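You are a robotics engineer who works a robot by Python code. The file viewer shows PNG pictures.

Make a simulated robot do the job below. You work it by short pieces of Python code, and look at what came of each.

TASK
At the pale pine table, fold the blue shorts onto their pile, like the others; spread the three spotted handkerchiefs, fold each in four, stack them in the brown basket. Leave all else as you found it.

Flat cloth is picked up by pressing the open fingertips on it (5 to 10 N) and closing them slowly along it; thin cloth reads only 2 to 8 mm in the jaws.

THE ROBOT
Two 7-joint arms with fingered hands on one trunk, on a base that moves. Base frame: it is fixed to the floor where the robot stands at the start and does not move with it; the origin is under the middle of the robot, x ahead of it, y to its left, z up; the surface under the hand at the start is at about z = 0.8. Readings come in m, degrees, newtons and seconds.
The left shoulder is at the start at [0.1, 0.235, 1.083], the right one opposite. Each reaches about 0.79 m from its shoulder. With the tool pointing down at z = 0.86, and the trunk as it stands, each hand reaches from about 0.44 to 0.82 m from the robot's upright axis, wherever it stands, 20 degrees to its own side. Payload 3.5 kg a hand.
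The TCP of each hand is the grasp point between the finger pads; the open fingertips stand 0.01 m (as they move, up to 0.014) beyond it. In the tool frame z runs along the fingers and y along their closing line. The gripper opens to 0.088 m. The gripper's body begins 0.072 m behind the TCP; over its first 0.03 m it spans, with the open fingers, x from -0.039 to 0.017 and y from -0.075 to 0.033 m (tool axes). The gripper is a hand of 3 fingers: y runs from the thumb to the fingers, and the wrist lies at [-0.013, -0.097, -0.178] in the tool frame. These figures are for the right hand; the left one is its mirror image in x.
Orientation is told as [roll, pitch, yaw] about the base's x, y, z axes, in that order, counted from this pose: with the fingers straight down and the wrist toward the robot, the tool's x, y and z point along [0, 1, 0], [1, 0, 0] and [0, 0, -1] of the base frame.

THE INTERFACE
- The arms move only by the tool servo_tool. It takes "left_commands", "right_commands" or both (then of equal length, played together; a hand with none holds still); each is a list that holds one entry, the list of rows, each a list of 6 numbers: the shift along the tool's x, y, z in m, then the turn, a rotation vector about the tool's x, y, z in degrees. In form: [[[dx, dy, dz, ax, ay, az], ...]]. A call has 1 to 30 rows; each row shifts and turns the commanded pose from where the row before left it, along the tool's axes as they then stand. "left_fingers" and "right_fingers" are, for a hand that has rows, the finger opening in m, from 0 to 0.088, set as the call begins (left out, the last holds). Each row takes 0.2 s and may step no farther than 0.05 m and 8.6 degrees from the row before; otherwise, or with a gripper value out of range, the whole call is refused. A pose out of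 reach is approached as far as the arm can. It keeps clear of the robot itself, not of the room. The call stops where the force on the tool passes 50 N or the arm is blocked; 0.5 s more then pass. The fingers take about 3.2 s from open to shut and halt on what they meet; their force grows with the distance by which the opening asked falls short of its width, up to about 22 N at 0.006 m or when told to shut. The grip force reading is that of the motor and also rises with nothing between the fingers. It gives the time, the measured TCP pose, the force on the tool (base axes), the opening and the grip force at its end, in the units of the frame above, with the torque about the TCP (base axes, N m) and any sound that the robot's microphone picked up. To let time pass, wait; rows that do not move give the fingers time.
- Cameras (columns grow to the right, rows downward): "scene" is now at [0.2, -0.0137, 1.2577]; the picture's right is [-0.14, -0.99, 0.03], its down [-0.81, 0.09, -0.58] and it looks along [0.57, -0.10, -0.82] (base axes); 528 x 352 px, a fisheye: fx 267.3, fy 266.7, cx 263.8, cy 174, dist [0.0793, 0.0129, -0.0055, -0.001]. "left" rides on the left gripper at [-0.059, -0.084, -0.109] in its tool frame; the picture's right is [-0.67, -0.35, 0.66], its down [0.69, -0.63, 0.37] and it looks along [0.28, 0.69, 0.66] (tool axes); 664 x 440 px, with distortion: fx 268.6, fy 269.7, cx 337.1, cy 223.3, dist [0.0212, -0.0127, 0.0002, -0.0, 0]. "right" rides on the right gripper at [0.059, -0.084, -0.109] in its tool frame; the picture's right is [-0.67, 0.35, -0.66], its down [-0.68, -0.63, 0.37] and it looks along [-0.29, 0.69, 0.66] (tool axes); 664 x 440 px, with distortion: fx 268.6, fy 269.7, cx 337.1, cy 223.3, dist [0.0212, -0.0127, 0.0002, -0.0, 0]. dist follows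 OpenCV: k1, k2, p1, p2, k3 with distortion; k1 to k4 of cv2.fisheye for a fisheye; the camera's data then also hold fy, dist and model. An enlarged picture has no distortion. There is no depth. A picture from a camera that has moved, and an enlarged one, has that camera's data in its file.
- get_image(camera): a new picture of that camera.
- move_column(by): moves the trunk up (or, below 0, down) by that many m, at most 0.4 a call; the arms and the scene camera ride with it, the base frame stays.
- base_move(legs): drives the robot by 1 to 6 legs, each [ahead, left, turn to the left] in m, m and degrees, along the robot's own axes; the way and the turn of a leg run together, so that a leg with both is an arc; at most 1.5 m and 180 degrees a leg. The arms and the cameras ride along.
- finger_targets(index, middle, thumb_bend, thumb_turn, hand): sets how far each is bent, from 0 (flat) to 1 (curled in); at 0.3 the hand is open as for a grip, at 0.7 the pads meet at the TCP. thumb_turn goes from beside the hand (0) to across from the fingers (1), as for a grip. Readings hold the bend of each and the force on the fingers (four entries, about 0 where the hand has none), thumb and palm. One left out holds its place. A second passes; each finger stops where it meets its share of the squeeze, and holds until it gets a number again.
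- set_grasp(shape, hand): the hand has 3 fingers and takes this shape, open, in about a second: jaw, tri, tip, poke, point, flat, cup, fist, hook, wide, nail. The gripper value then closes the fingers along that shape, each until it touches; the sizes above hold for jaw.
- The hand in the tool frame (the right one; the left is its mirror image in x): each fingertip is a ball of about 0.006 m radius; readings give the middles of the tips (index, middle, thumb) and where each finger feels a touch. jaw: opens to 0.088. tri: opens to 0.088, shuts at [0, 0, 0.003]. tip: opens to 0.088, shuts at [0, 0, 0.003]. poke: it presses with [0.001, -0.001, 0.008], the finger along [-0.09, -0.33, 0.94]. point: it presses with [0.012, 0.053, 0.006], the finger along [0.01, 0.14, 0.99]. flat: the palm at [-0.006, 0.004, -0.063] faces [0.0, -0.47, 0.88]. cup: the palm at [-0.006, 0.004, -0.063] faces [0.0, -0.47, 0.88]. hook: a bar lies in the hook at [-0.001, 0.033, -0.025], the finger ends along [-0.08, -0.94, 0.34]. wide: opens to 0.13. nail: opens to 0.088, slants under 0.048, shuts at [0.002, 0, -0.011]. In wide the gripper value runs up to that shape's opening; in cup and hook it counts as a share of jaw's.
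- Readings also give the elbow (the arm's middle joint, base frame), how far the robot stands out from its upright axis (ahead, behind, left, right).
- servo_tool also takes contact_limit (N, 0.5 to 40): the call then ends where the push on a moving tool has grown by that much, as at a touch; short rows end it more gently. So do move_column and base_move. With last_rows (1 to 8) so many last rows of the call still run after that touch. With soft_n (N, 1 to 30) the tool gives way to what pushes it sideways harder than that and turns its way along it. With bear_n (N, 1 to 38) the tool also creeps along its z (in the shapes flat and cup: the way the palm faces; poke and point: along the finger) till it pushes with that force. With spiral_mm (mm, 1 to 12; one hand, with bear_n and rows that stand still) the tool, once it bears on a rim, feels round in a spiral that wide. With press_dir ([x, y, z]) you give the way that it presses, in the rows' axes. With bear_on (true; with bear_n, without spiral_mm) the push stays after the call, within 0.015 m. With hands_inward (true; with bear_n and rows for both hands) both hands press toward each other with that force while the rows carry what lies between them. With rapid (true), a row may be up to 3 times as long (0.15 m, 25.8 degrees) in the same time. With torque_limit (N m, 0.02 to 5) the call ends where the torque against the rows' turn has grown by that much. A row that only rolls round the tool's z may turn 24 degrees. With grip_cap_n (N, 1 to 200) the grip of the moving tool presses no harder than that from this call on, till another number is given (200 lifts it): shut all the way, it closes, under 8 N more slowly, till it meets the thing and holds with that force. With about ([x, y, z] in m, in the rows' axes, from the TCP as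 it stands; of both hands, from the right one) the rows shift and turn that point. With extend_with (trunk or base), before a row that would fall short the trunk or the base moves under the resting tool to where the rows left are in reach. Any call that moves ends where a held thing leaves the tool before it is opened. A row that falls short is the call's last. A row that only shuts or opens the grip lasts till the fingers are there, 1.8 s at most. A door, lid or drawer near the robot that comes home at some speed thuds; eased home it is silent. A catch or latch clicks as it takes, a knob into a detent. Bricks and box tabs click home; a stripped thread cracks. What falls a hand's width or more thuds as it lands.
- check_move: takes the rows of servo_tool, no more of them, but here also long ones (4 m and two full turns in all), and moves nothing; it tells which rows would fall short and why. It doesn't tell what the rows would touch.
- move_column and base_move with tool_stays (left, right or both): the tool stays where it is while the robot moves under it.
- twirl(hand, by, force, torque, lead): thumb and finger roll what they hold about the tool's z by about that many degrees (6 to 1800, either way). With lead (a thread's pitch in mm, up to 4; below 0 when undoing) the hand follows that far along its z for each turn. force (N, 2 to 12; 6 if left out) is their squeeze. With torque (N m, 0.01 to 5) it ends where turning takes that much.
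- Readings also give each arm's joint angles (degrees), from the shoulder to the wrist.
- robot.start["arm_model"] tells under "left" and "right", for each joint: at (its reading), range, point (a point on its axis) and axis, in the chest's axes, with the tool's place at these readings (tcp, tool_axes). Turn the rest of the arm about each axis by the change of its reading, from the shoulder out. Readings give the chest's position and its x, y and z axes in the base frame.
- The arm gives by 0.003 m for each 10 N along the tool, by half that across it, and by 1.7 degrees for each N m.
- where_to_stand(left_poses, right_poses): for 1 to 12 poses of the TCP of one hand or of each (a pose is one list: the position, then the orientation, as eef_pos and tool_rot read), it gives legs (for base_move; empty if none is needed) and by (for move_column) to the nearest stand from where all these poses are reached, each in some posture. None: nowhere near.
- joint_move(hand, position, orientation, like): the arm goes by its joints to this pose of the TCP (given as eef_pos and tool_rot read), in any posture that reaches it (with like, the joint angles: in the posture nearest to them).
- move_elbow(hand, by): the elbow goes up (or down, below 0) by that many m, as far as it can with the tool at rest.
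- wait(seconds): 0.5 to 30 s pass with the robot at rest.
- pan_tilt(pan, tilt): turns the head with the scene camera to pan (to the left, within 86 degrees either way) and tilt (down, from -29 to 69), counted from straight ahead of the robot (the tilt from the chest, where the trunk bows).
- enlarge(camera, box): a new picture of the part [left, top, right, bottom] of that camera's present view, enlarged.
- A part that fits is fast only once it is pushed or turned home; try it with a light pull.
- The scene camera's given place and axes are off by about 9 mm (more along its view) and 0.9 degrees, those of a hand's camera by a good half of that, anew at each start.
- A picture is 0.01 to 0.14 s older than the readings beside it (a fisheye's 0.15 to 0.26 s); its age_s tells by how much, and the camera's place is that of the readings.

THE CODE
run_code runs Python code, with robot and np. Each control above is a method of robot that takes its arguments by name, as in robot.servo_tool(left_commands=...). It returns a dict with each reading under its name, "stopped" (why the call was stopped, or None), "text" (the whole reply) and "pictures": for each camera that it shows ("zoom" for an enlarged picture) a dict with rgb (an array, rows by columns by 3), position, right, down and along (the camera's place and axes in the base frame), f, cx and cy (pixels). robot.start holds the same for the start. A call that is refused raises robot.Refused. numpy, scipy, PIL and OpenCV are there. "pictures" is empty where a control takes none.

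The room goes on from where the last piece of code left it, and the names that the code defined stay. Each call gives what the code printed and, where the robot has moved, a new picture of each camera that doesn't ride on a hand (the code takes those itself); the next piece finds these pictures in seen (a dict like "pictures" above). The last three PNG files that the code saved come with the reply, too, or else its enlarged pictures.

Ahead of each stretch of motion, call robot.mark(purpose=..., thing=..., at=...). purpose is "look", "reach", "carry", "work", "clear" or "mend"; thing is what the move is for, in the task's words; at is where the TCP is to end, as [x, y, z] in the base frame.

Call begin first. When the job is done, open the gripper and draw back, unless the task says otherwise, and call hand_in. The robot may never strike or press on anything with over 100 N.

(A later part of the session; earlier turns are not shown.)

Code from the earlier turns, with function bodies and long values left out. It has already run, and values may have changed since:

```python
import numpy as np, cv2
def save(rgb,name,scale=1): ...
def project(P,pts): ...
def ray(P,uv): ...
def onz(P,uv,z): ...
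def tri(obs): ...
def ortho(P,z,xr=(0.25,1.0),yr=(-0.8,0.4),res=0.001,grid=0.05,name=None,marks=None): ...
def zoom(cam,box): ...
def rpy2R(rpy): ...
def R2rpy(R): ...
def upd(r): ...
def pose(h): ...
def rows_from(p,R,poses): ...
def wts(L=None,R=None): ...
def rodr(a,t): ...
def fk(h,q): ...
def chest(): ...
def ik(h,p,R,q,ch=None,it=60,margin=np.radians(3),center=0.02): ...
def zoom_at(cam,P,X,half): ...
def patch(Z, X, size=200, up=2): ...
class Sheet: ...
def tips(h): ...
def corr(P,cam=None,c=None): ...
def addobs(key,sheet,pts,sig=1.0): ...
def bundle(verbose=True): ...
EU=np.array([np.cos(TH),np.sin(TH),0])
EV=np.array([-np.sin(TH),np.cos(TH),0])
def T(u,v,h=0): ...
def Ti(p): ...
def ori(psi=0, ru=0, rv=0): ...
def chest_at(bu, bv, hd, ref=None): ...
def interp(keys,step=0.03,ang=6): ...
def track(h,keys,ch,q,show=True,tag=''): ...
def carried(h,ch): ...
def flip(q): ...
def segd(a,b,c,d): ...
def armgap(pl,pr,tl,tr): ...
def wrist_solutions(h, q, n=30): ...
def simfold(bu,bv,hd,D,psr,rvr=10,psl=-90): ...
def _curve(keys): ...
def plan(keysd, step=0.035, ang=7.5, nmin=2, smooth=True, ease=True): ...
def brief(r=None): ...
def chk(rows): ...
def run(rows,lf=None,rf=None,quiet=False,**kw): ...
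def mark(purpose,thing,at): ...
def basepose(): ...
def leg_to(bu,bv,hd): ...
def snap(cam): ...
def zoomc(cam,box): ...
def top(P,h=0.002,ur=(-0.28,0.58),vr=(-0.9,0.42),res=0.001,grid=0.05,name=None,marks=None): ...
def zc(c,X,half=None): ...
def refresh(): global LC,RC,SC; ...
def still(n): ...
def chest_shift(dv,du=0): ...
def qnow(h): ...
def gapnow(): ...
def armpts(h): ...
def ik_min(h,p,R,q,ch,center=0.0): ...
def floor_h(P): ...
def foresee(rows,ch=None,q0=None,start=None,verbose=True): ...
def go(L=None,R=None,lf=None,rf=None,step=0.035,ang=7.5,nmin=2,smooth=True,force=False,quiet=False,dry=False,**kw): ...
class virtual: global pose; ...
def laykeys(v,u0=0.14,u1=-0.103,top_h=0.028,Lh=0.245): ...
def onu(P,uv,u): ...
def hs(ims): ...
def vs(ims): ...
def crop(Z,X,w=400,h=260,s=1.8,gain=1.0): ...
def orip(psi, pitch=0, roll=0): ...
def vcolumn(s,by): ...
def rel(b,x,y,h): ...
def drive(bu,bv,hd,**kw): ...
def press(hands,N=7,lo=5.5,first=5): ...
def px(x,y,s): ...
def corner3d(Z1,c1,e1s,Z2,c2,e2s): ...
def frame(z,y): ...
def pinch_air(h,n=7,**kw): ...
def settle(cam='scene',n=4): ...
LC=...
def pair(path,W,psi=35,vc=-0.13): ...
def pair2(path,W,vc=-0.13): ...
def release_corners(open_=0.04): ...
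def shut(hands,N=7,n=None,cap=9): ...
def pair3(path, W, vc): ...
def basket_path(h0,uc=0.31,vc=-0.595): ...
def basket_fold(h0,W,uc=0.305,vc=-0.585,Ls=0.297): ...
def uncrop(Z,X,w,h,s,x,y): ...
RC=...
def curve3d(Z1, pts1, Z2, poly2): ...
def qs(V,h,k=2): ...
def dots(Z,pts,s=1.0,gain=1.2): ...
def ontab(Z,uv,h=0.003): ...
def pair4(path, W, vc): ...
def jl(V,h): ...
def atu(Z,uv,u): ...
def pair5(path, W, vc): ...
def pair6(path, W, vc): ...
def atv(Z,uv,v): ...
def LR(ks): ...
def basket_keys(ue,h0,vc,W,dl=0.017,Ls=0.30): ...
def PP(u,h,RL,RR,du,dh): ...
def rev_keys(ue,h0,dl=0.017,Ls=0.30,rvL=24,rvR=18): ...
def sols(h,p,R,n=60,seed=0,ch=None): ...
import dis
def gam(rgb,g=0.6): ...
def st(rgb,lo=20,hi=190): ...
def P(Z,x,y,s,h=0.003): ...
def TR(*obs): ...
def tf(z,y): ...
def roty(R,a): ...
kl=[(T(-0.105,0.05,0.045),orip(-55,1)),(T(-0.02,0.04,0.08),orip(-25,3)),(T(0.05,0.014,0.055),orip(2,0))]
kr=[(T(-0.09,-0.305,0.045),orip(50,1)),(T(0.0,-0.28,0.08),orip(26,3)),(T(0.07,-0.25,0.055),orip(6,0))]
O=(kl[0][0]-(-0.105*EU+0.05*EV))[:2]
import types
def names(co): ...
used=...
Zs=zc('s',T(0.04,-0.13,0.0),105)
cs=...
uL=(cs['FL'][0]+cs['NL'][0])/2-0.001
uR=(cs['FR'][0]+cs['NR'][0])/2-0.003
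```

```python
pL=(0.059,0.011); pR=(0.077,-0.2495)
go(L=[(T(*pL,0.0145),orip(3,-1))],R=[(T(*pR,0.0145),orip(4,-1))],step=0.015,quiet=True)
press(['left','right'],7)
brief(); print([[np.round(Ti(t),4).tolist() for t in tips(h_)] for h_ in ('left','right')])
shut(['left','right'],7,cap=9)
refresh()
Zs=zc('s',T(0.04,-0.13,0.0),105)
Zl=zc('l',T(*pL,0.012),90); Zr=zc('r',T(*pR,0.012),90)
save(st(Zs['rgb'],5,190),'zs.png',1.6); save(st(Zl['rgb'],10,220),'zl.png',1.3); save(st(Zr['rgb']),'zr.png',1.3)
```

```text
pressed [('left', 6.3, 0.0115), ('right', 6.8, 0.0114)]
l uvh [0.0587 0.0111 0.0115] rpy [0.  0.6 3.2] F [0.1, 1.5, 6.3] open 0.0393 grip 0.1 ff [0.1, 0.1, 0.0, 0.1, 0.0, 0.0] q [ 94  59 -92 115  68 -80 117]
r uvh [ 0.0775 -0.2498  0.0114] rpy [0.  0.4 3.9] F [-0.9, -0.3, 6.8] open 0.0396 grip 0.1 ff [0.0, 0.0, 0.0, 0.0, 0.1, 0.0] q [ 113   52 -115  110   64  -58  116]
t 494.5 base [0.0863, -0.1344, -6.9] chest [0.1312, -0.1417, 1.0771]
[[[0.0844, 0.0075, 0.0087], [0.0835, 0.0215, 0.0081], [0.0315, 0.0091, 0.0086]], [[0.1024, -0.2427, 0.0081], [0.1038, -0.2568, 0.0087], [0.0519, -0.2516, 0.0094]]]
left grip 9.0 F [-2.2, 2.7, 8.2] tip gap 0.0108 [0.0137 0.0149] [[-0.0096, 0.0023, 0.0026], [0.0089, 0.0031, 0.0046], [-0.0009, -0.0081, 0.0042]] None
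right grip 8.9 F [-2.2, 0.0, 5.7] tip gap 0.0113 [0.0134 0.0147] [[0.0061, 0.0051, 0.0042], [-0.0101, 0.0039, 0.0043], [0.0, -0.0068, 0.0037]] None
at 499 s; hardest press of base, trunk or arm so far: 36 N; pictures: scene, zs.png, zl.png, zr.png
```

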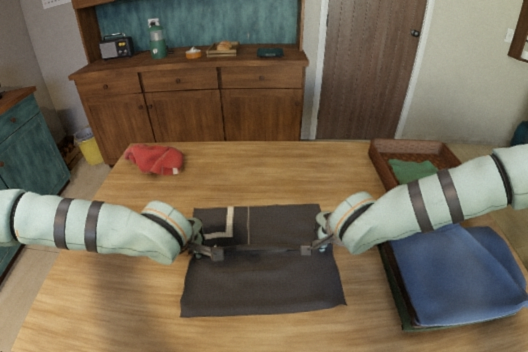

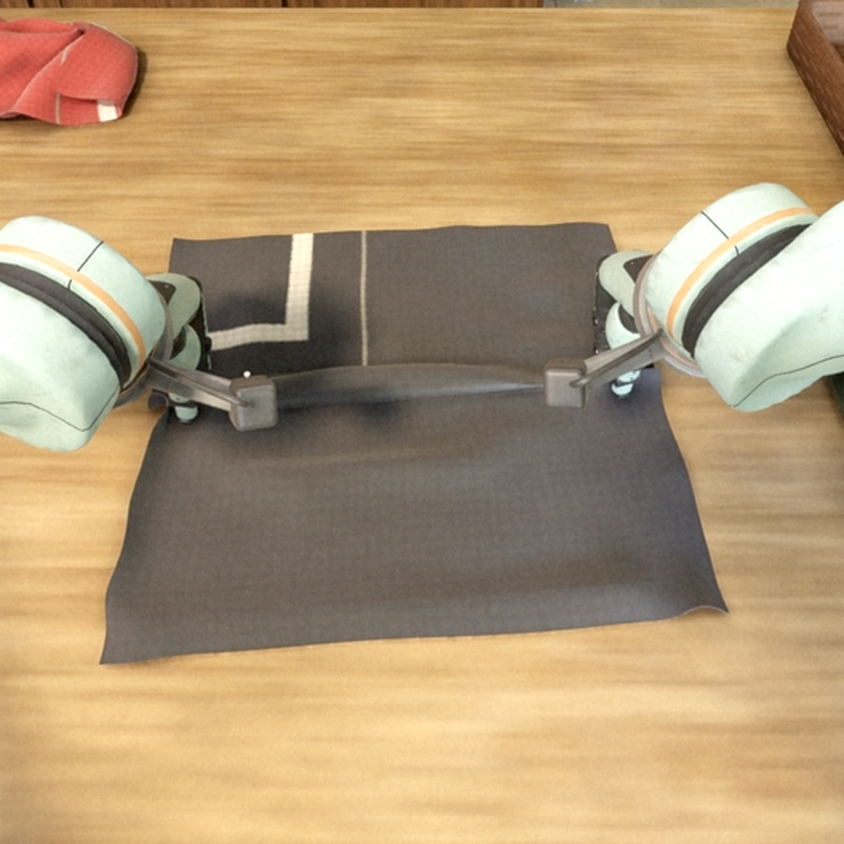

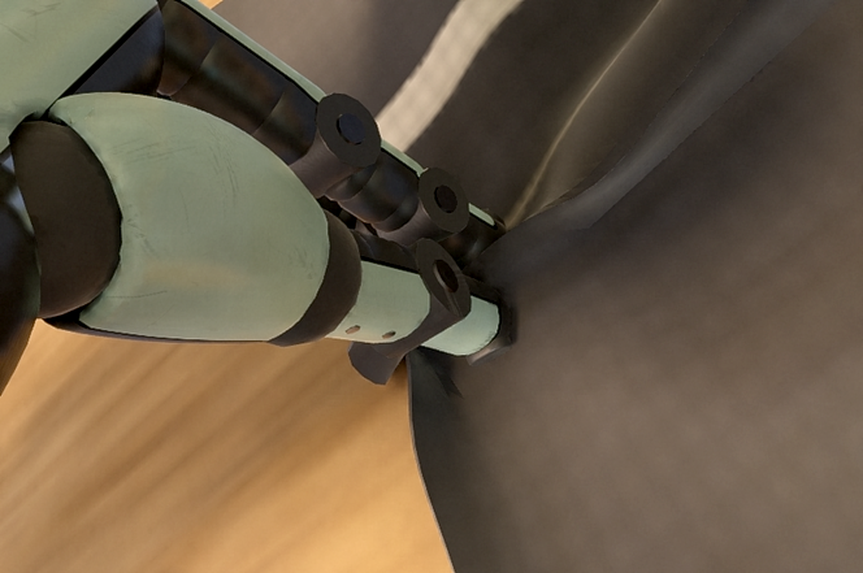

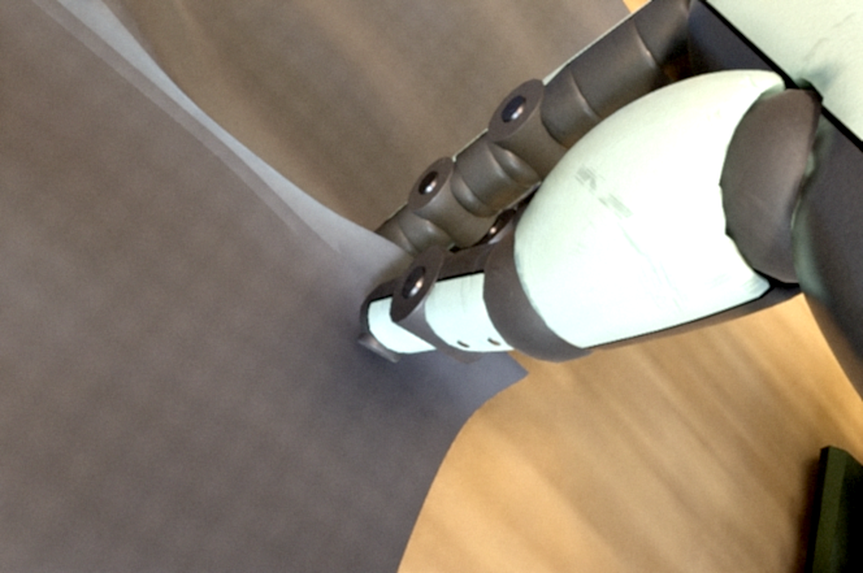

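```python
cs={n_:P(Zs,x,y,1.6,0.002) for n_,(x,y) in dict(FL=(173,238),FR=(608,224),NL=(100,663),NR=(728,612)).items()}
for n_,p_ in cs.items(): print(n_,p_)
def pairk(path,W_,vc):
    a=[];b=[]
    for u,h,yaw,pt in path:
        s_,c_=np.sin(np.radians(yaw)),np.cos(np.radians(yaw))
        a.append((T(u-s_*W_/2,vc+c_*W_/2,h),orip(yaw,pt))); b.append((T(u+s_*W_/2,vc-c_*W_/2,h),orip(yaw,pt)))
    return a,b
print(np.linalg.norm(pose('left')[0]-pose('right')[0]))
mark('work','gray spotted handkerchief',T(0.185,-0.25,0.175))
kl,kr=pairk([(0.072,0.08,3,3),(0.115,0.165,1.5,8),(0.185,0.178,0,12)],0.263,-0.12)
go(L=kl,R=kr,step=0.03,quiet=True)
refresh()
Zs=zc('s',T(0.18,-0.12,0.09),90)
save(st(Zs['rgb'],5,190),'zs.png',1.7); save(RC['rgb'],'rc.png',1.5); save(LC['rgb'],'lc.png',1.5)
```

```text
FL [0.1975 0.0501 0.002 ]
FR [ 0.2122 -0.2655  0.002 ]
NL [-0.0836  0.0245  0.002 ]
NR [-0.0587 -0.2831  0.002 ]
0.26048781161505424
at 503 s; hardest press of base, trunk or arm so far: 36 N; pictures: scene, zs.png, rc.png, lc.png
```

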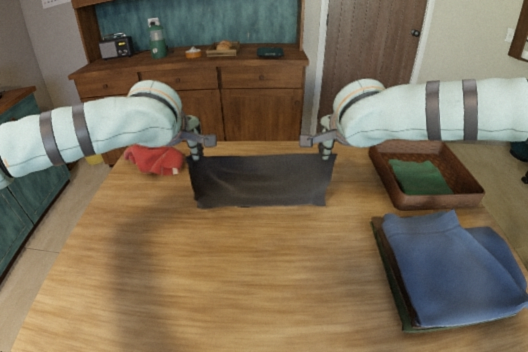

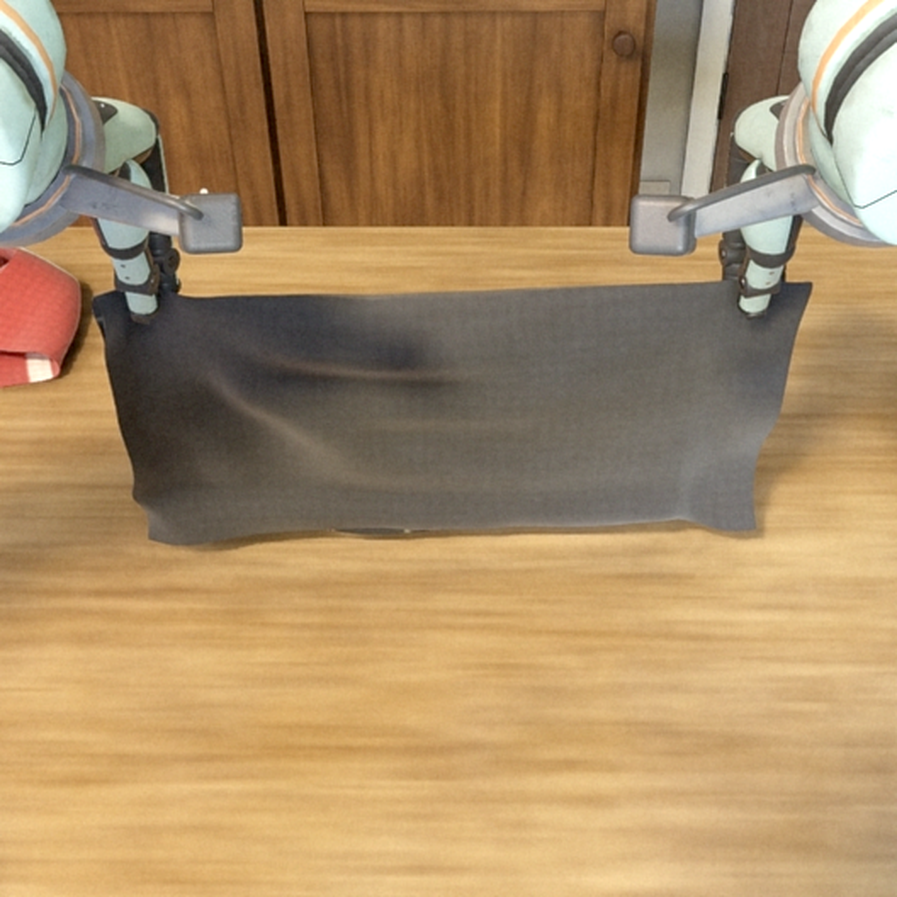

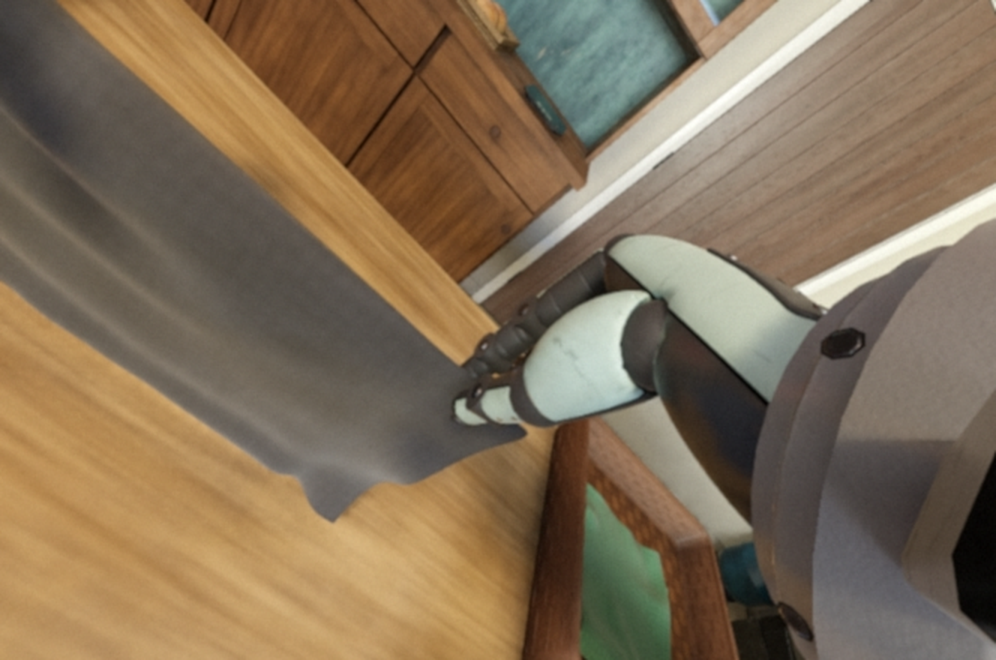

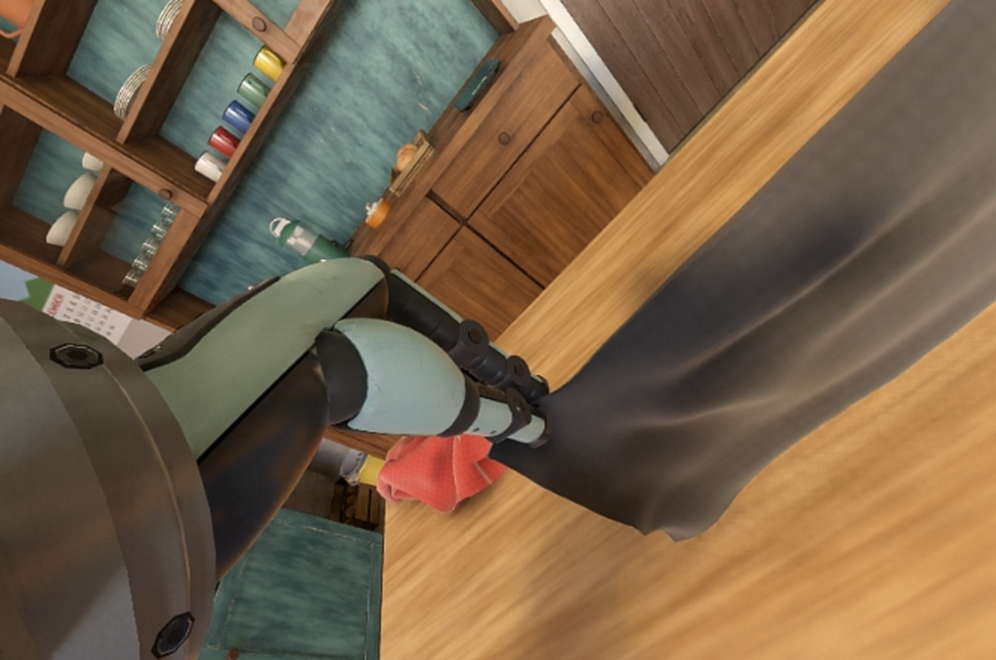

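```python
mark('work','gray spotted handkerchief',T(0.025,-0.25,0.019))
kl,kr=pairk([(0.232,0.174,0,16),(0.19,0.152,0,14),(0.128,0.112,0,13),(0.06,0.055,0,15),(0.025,0.019,0,15)],0.263,-0.125)
go(L=kl,R=kr,step=0.025,dry=True)
```

```text
foresee {'left': {'arm': 0.166, 'cam': 0.103, 'err': np.float64(0.0), 'q': [85, 60, -90, 129, 47, -95, 133], 'elb': [-0.14, 0.29, 0.26]}, 'right': {'arm': 0.164, 'cam': 0.103, 'err': np.float64(0.0), 'q': [108, 54, -116, 129, 48, -87, 150], 'elb': [-0.11, -0.5, 0.34]}} gap 0.101
17 rows: every row is in reach
at 503 s; hardest press of base, trunk or arm so far: 36 N; pictures: scene
```

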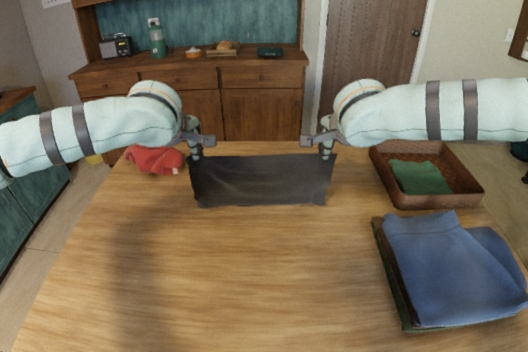

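```python
go(L=kl,R=kr,step=0.025,quiet=True)
refresh()
Zs=zc('s',T(0.09,-0.125,0.0),85)
save(st(Zs['rgb'],5,190),'zs.png',1.7); save(RC['rgb'],'rc.png',1.5); save(LC['rgb'],'lc.png',1.5)
brief()
```

```text
l uvh [0.0249 0.0061 0.0175] rpy [ -0.1 -14.9   0.2] F [2.2, 0.7, 0.0] open 0.0 grip 9.0 ff [0.1, 0.1, 0.0, 0.1, 0.0, 0.1] q [ 86  60 -91 130  48 -95 134]
r uvh [ 0.0248 -0.2564  0.019 ] rpy [  0.1 -15.   -0. ] F [0.8, -0.1, 1.3] open 0.0 grip 9.0 ff [0.1, 0.0, 0.0, 0.0, 0.1, 0.0] q [ 108   54 -116  129   48  -88  150]
t 506.8 base [0.0863, -0.1344, -6.9] chest [0.132, -0.1416, 1.0777]
at 507 s; hardest press of base, trunk or arm so far: 36 N; pictures: scene, zs.png, rc.png, lc.png
```

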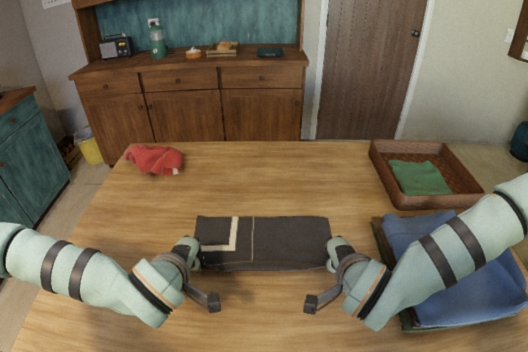

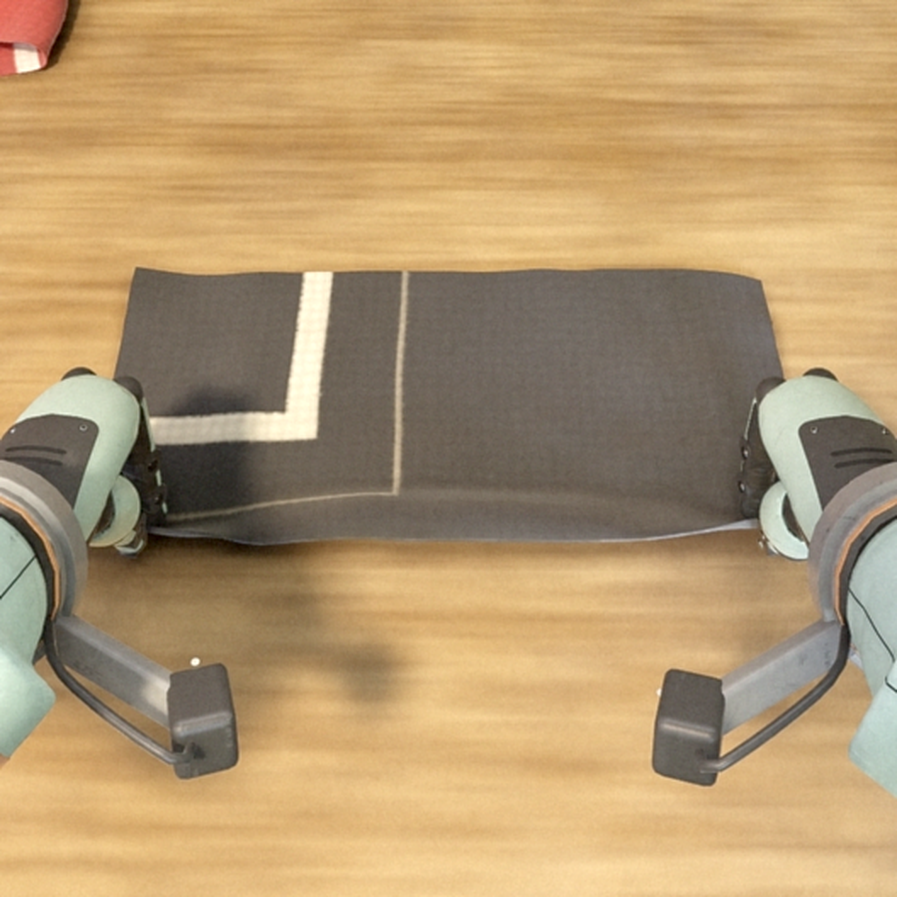

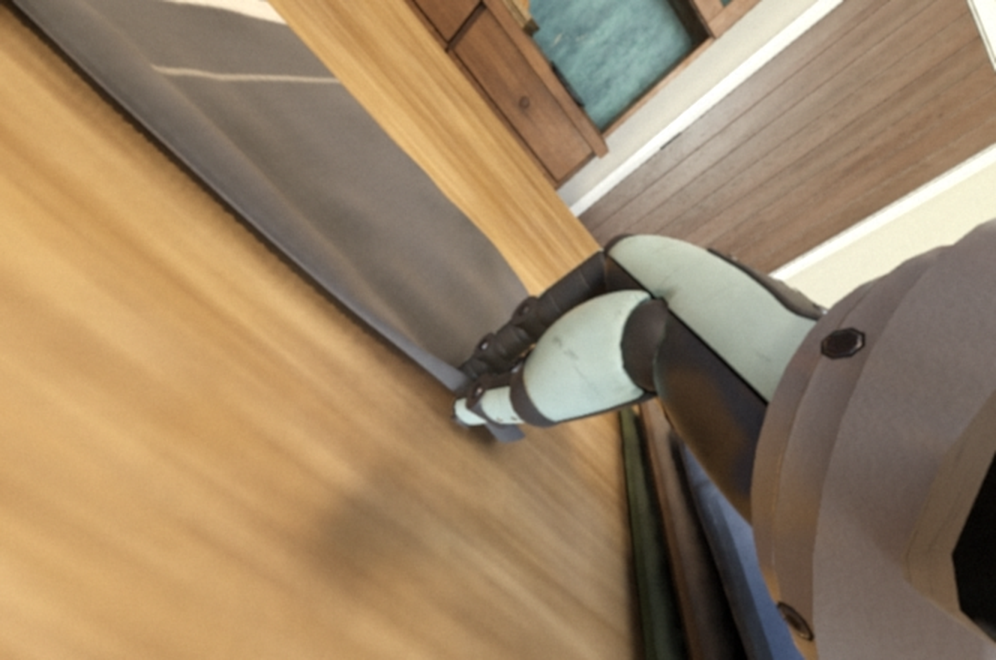

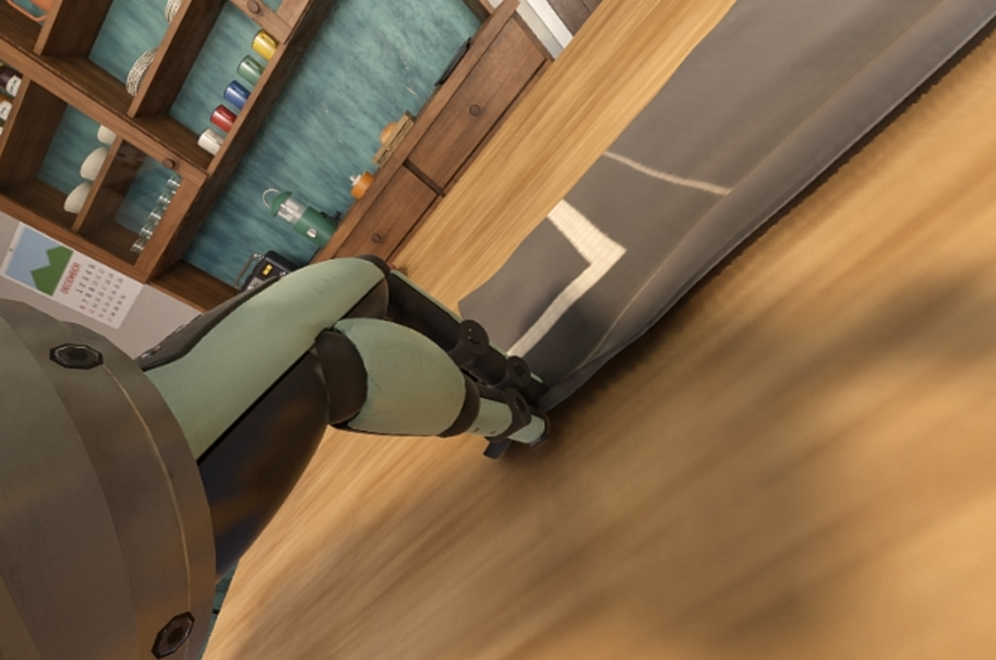

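```python
mark('clear','gray spotted handkerchief',T(0.015,-0.256,0.04))
kl,kr=pairk([(0.022,0.02,0,15)],0.263,-0.125)
go(L=kl,R=kr,lf=0.034,rf=0.03,nmin=6,quiet=True)
kl=[(T(0.016,0.014,0.055),orip(-6,16)),(T(0.06,0.065,0.085),orip(-35,25)),(T(0.115,0.085,0.08),orip(-54,31)),(T(0.135,0.088,0.075),orip(-58,33))]
kr=[(T(0.014,-0.25,0.05),orip(3,16)),(T(0.005,-0.19,0.065),orip(12,17)),(T(-0.005,-0.08,0.06),orip(20,18)),(T(-0.008,-0.004,0.045),orip(24,18))]
go(L=kl,R=kr,dry=True)
V=virtual(); V.go(L=kl,R=kr); V.go(R=[(T(0.026,0.01,0.016),orip(20,18))]); print(qs(V,'right'))
```

```text
foresee {'left': {'arm': 0.171, 'cam': 0.11, 'err': np.float64(0.0), 'q': [81, 75, -86, 86, -2, 33, 69], 'elb': [-0.19, 0.34, 0.28]}, 'right': {'arm': 0.17, 'cam': 0.109, 'err': np.float64(0.0), 'q': [115, 20, -104, 108, 54, -81, 139], 'elb': [-0.08, -0.31, 0.34]}} gap 0.104
15 rows: every row is in reach
foresee {'left': {'arm': 0.171, 'cam': 0.11, 'err': np.float64(0.0), 'q': [81, 75, -86, 86, -2, 33, 69], 'elb': [-0.19, 0.34, 0.28]}, 'right': {'arm': 0.17, 'cam': 0.109, 'err': np.float64(0.0), 'q': [115, 20, -104, 108, 54, -81, 139], 'elb': [-0.08, -0.31, 0.34]}} gap 0.104
foresee {'left': {'arm': 0.171, 'cam': 0.121, 'err': np.float64(0.0), 'q': [81, 75, -86, 86, -2, 33, 69], 'elb': [-0.19, 0.34, 0.28]}, 'right': {'arm': 0.155, 'cam': 0.094, 'err': np.float64(0.0), 'q': [111, 15, -105, 97, 53, -78, 136], 'elb': [-0.09, -0.29, 0.31]}} gap 0.102
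r [[113, 18, -105, 103, 53, -80, 138]]
None
at 509 s; hardest press of base, trunk or arm so far: 36 N; pictures: scene
```

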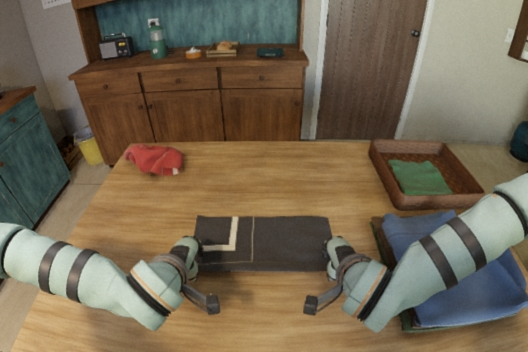

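```python
mark('reach','gray spotted handkerchief',T(0.026,0.012,0.016))
go(L=kl,R=kr,lf=0.038,rf=0.026,quiet=True)
refresh()
Zs=zc('s',T(0.09,-0.125,0.0),85)
Zr=zc('r',T(0.02,0.015,0.01),80); Zl=zc('l',T(0.1,0.03,0.0),165) if False else None
save(st(Zs['rgb'],5,190),'zs.png',1.7); save(st(Zr['rgb']),'zr.png',1.5); save(LC['rgb'],'lc.png',1.5)
brief()
```

```text
l uvh [0.1347 0.087  0.0753] rpy [ -0.3 -32.7 -58. ] F [1.3, 1.6, 0.5] open 0.0358 grip 0.1 ff [0.0, 0.0, 0.0, 0.0, 0.0, 0.0] q [ 84  76 -90  87   1  32  67]
r uvh [-0.0078 -0.0041  0.0442] rpy [ -0.6 -17.9  24. ] F [-1.6, -0.5, 0.8] open 0.0251 grip 0.1 ff [0.1, 0.1, 0.0, 0.0, 0.0, 0.0] q [ 115   20 -104  109   55  -83  139]
t 512.9 base [0.0863, -0.1344, -6.9] chest [0.1325, -0.1401, 1.0775]
at 513 s; hardest press of base, trunk or arm so far: 36 N; pictures: scene, zs.png, zr.png, lc.png
```

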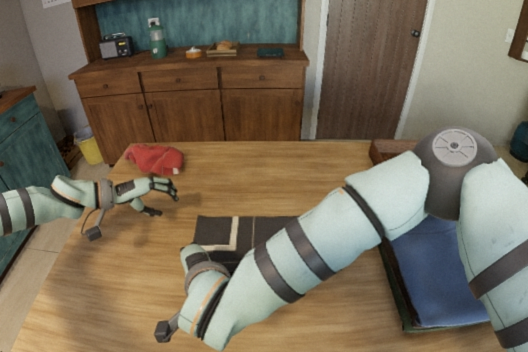

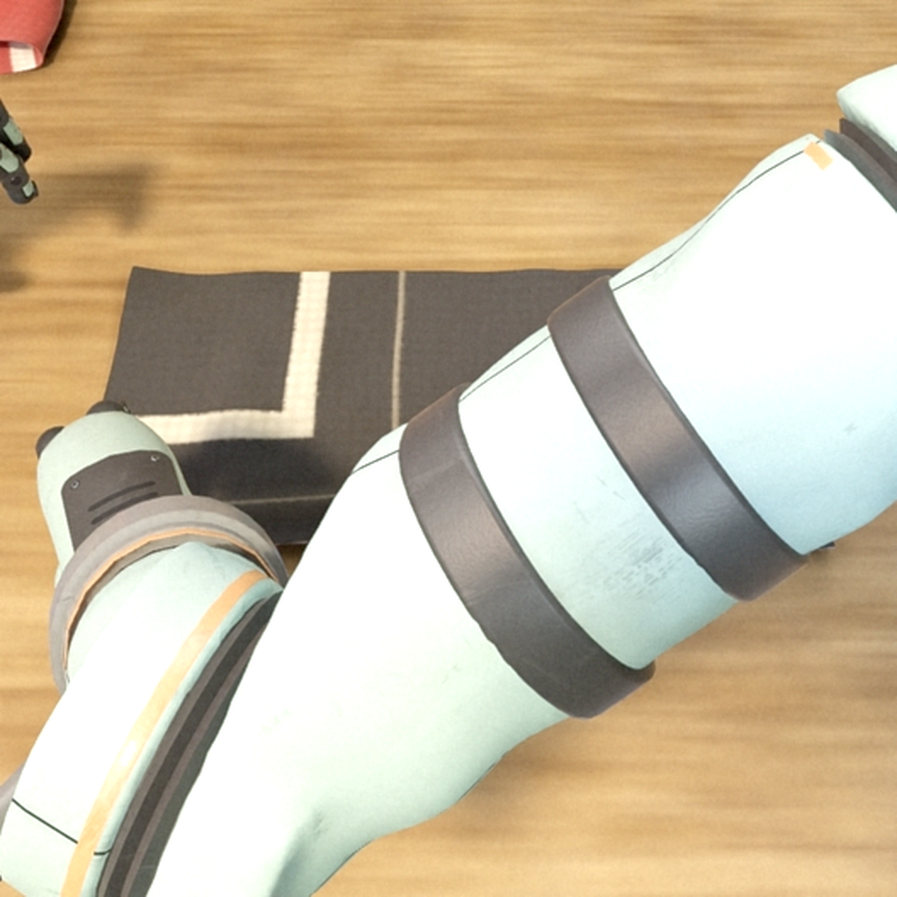

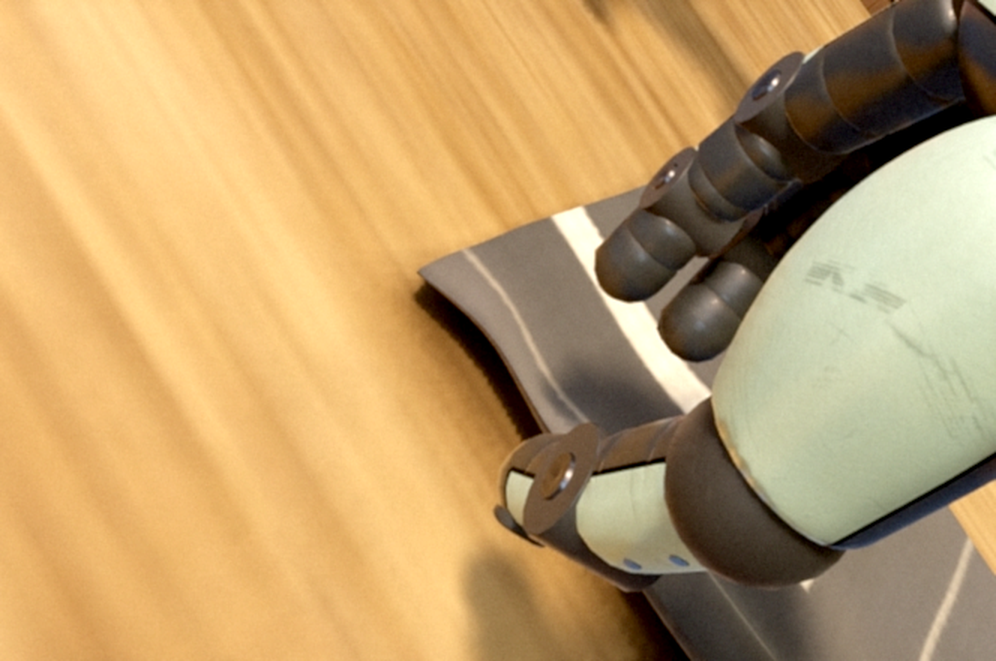

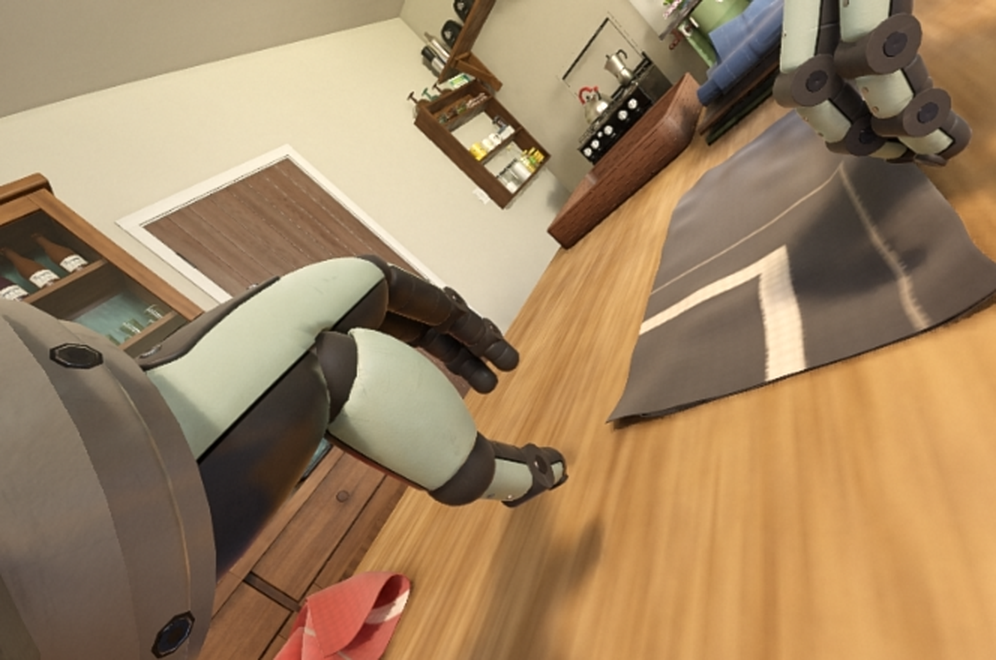

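```python
for x,y in [(419,272),(460,305),(495,345),(520,390),(545,428)]:
    print((x,y),[P(Zr,x,y,1.5,h_).tolist() for h_ in (0.004,0.008,0.012)])
print('shadow',[P(Zr,x,y,1.5,0.0).tolist() for x,y in [(416,296),(470,360),(515,425)]])
Zl=robot.enlarge(camera='left',box=[520,120,663,260])['pictures']['zoom']
save(st(Zl['rgb'],10,220),'zl.png',1.5)
print(P(LC,610,421,1.5,0.005),P(LC,928,326,1.5,0.004),P(Zr,465,250,1.5,0.004))
print(TR((LC,px(928,326,1.5)),(Zr,px(465,250,1.5))))
```

```text
(419, 272) [[0.0185, 0.0315, 0.004], [0.0132, 0.0304, 0.008], [0.0079, 0.0292, 0.012]]
(460, 305) [[0.0234, 0.0232, 0.004], [0.0179, 0.0223, 0.008], [0.0125, 0.0214, 0.012]]
(495, 345) [[0.0258, 0.0138, 0.004], [0.0202, 0.0133, 0.008], [0.0147, 0.0127, 0.012]]
(520, 390) [[0.0248, 0.0045, 0.004], [0.0193, 0.0043, 0.008], [0.0138, 0.004, 0.012]]
(545, 428) [[0.0249, -0.0036, 0.004], [0.0194, -0.0036, 0.008], [0.0139, -0.0036, 0.012]]
shadow [[0.0193, 0.0286, 0.0], [0.0225, 0.014, 0.0], [0.0234, -0.0002, 0.0]]
[0.1709 0.0247 0.005 ] [0.0328 0.0287 0.004 ] [0.034  0.0326 0.004 ]
(array([0.032 , 0.0318, 0.006 ]), [[1.6, 0.7], [2.3, -0.1]])
at 513 s; hardest press of base, trunk or arm so far: 36 N; pictures: zl.png
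```

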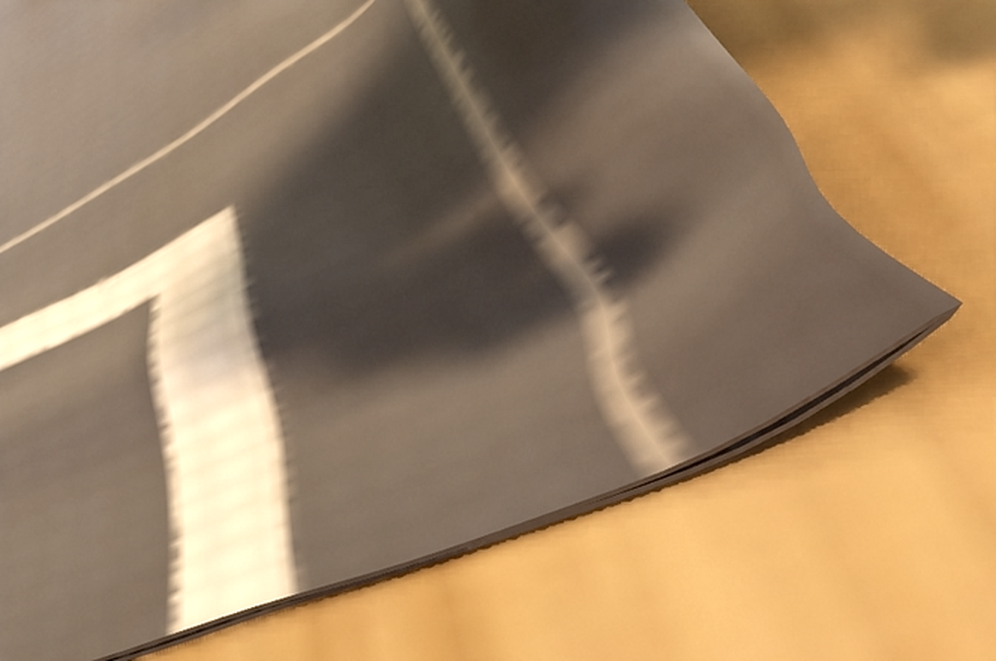

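```python
print(TR((Zl,px(961,304,1.5)),(Zr,px(419,272,1.5))))
print(TR((Zl,px(668,462,1.5)),(Zr,px(465,250,1.5))))
poly=[px(x,y,1.5) for x,y in [(961,304),(900,263),(840,218),(815,185),(790,125),(745,70),(690,5)]]
pts=[px(x,y,1.5) for x,y in [(440,290),(460,305),(480,325),(495,345),(510,370),(520,390),(545,428)]]
for o_ in curve3d(Zr,pts,Zl,poly): print(o_)
```

```text
(array([0.0142, 0.0289, 0.0101]), [[29.4, 8.6], [10.8, -0.2]])
(array([0.0359, 0.0314, 0.0056]), [[23.4, 9.7], [9.9, -0.5]])
(array([0.0153, 0.0261, 0.0081]), 19.0)
(array([0.0159, 0.022 , 0.0095]), 4.0)
(array([0.0169, 0.0173, 0.01  ]), 3.1)
(array([0.0182, 0.0131, 0.0095]), 4.0)
(array([0.0184, 0.008 , 0.0091]), 0.7)
(array([0.0191, 0.0042, 0.0081]), 3.0)
(array([ 0.0185, -0.0036,  0.0087]), 2.7)
at 513 s; hardest press of base, trunk or arm so far: 36 N; pictures: none, as the robot has not moved
```

```python
go(R=[(T(0.02,0.008,0.03),orip(18,7)),(T(0.026,0.011,0.0155),orip(16,3))],rf=0.03,step=0.015,quiet=True)
press(['right'],5,lo=4,first=4)
brief(); print([np.round(Ti(t),4).tolist() for t in tips('right')])
refresh()
Zr=zc('r',T(0.022,0.012,0.01),75); Zl=robot.enlarge(camera='left',box=[520,120,663,260])['pictures']['zoom']
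save(st(Zr['rgb']),'zr.png',1.4); save(st(Zl['rgb'],10,220),'zl.png',1.4)
```

```text
pressed [('right', 4.2, 0.0122)]
l uvh [0.1346 0.0869 0.0752] rpy [ -0.3 -32.7 -58. ] F [0.2, 1.7, 0.3] open 0.0358 grip 0.0 ff [0.0, 0.1, 0.0, 0.0, 0.0, 0.0] q [ 84  76 -90  87   1  32  67]
r uvh [0.026  0.0118 0.0122] rpy [ 0.5 -2.9 16. ] F [-1.4, -0.5, 4.2] open 0.0286 grip 0.1 ff [0.1, 0.1, 0.0, 0.0, 2.0, 0.0] q [ 114   14 -102   88   74  -70  121]
t 516.1 base [0.0863, -0.1344, -6.9] chest [0.1326, -0.1401, 1.0765]
[[0.0433, 0.022, 0.0097], [0.0487, 0.0088, 0.0095], [0.0047, 0.0055, 0.0094]]
at 516 s; hardest press of base, trunk or arm so far: 36 N; pictures: scene, zr.png, zl.png
```

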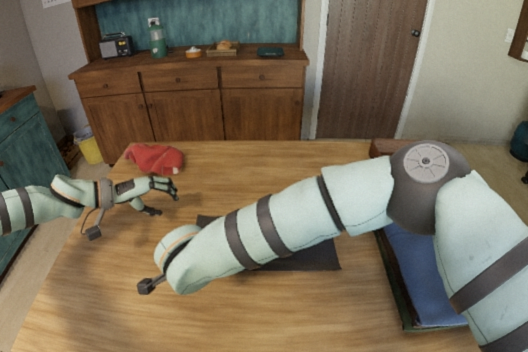

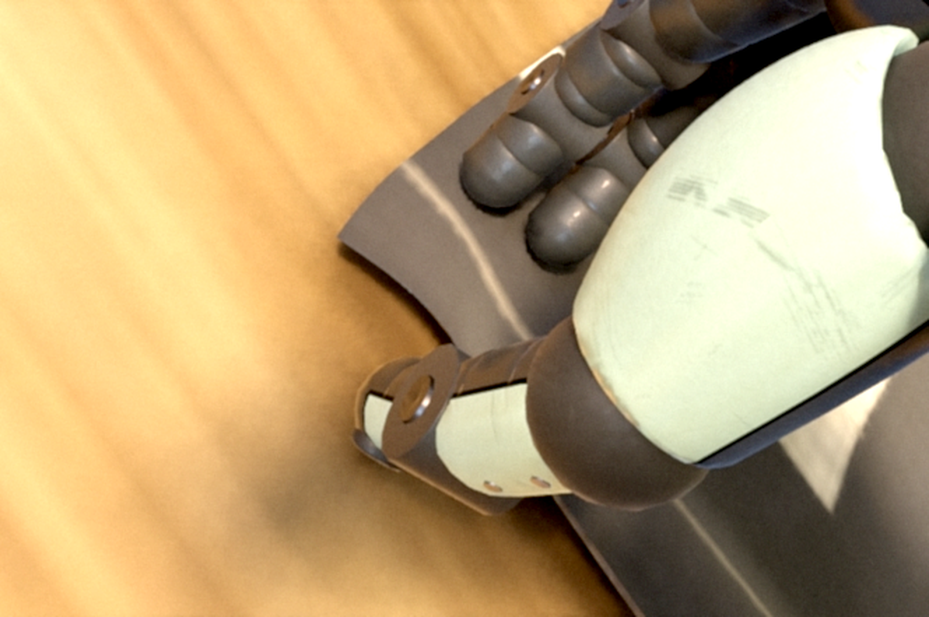

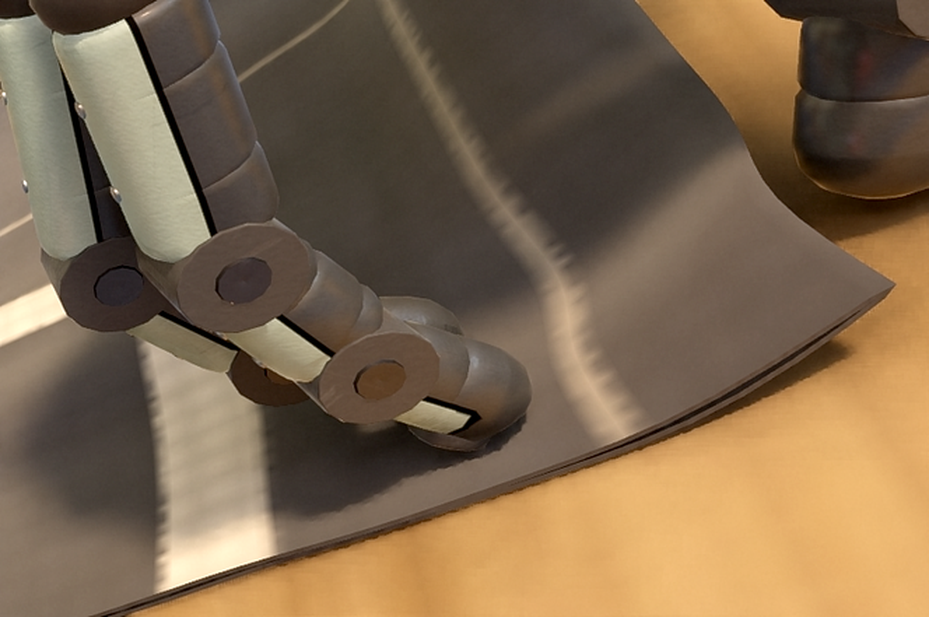

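```python
shut(['right'],6,cap=9)
refresh()
Zr=zc('r',T(0.026,0.012,0.012),70); Zl=robot.enlarge(camera='left',box=[520,110,663,250])['pictures']['zoom']
save(st(Zr['rgb']),'zr.png',1.4); save(st(Zl['rgb'],10,220),'zl.png',1.4)
brief()
```

```text
right grip 8.6 F [-0.4, -0.2, 6.3] tip gap 0.0081 [0.0119 0.0121] [[0.0081, -0.001, 0.0026], [-0.0093, -0.0008, 0.0037], [-0.0005, -0.009, 0.0046]] None
l uvh [0.1345 0.087  0.0753] rpy [ -0.3 -32.7 -58. ] F [0.3, 1.7, 0.5] open 0.0358 grip 0.1 ff [0.0, 0.0, 0.1, 0.0, 0.0, 0.0] q [ 84  76 -90  87   1  32  67]
r uvh [0.0265 0.0115 0.0129] rpy [ 0.4 -3.1 16. ] F [-0.4, -0.2, 6.3] open 0.0 grip 8.6 ff [0.0, 0.0, 0.1, 0.0, 1.0, 0.0] q [ 114   14 -102   88   74  -70  121]
t 519.6 base [0.0863, -0.1344, -6.9] chest [0.1324, -0.1401, 1.0765]
at 520 s; hardest press of base, trunk or arm so far: 36 N; pictures: scene, zr.png, zl.png
```

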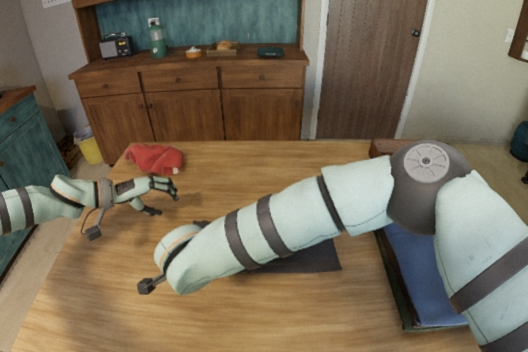

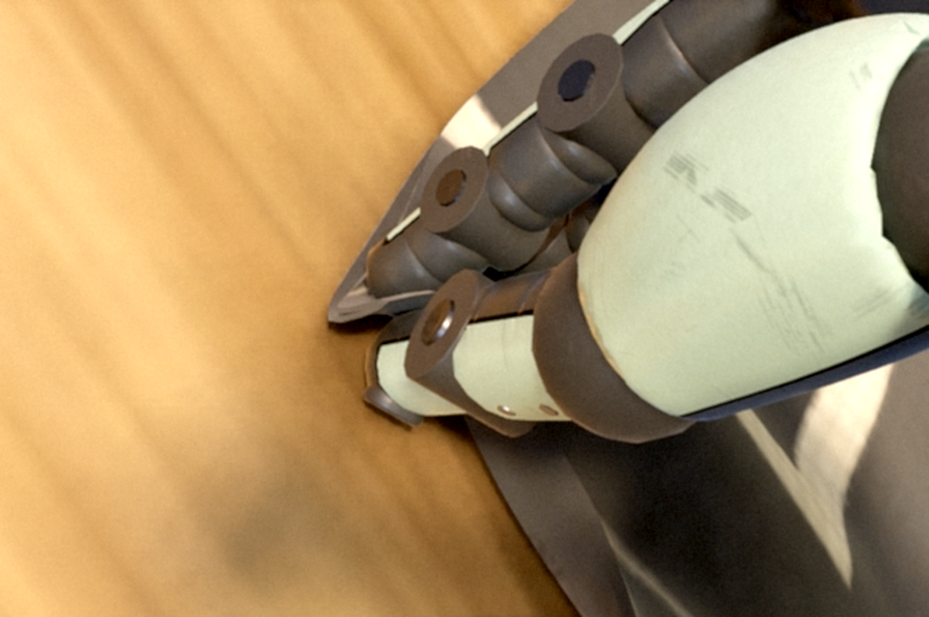

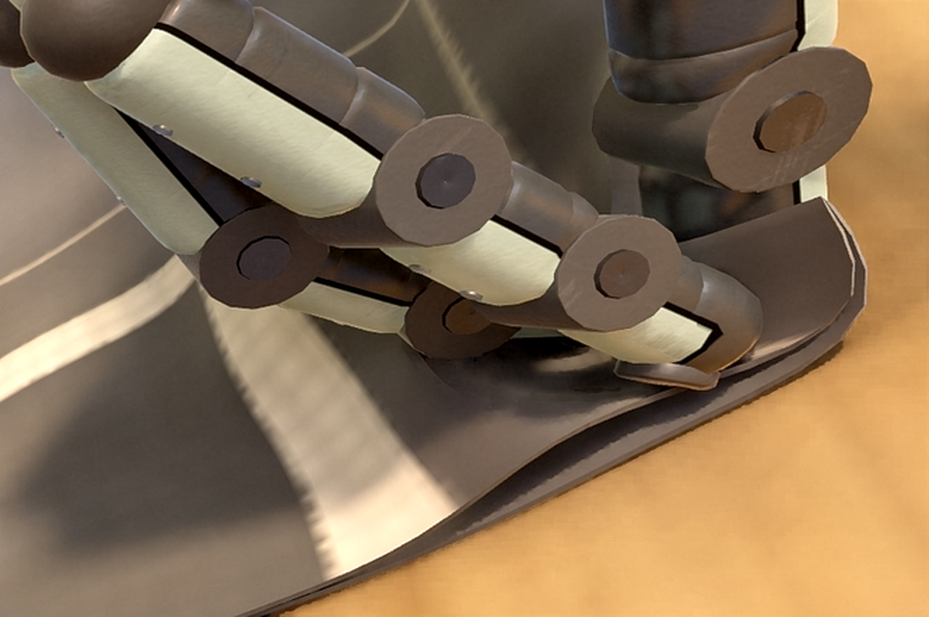

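```python
mark('work','gray spotted handkerchief',T(0.066,-0.02,0.11))
kr=[(T(0.031,0.006,0.05),orip(19,10)),(T(0.066,-0.02,0.11),orip(25,18))]
go(R=kr,step=0.02,quiet=True)
refresh()
Zl=zc('l',T(0.13,0.0,0.04),150); Zs=zc('s',T(0.14,-0.0,0.03),45)
save(st(Zl['rgb'],10,220),'zl.png',1.5); save(st(Zs['rgb'],5,190),'zs.png',1.7); save(RC['rgb'],'rc.png',1.5)
brief()
```

```text
l uvh [0.1347 0.087  0.0753] rpy [ -0.3 -32.7 -58. ] F [0.5, 1.8, 0.2] open 0.0358 grip 0.1 ff [0.0, 0.0, 0.0, 0.1, 0.1, 0.1] q [ 84  76 -90  88   1  32  67]
r uvh [ 0.0658 -0.019   0.1082] rpy [ -0.1 -17.9  25.3] F [-1.7, 0.9, -1.5] open 0.0 grip 8.9 ff [0.1, 0.0, 0.1, 0.0, 0.0, 0.0] q [ 119   29 -100  102   58  -66  119]
t 521.6 base [0.0863, -0.1344, -6.9] chest [0.1334, -0.1403, 1.0757]
at 522 s; hardest press of base, trunk or arm so far: 36 N; pictures: scene, zl.png, zs.png, rc.png
```

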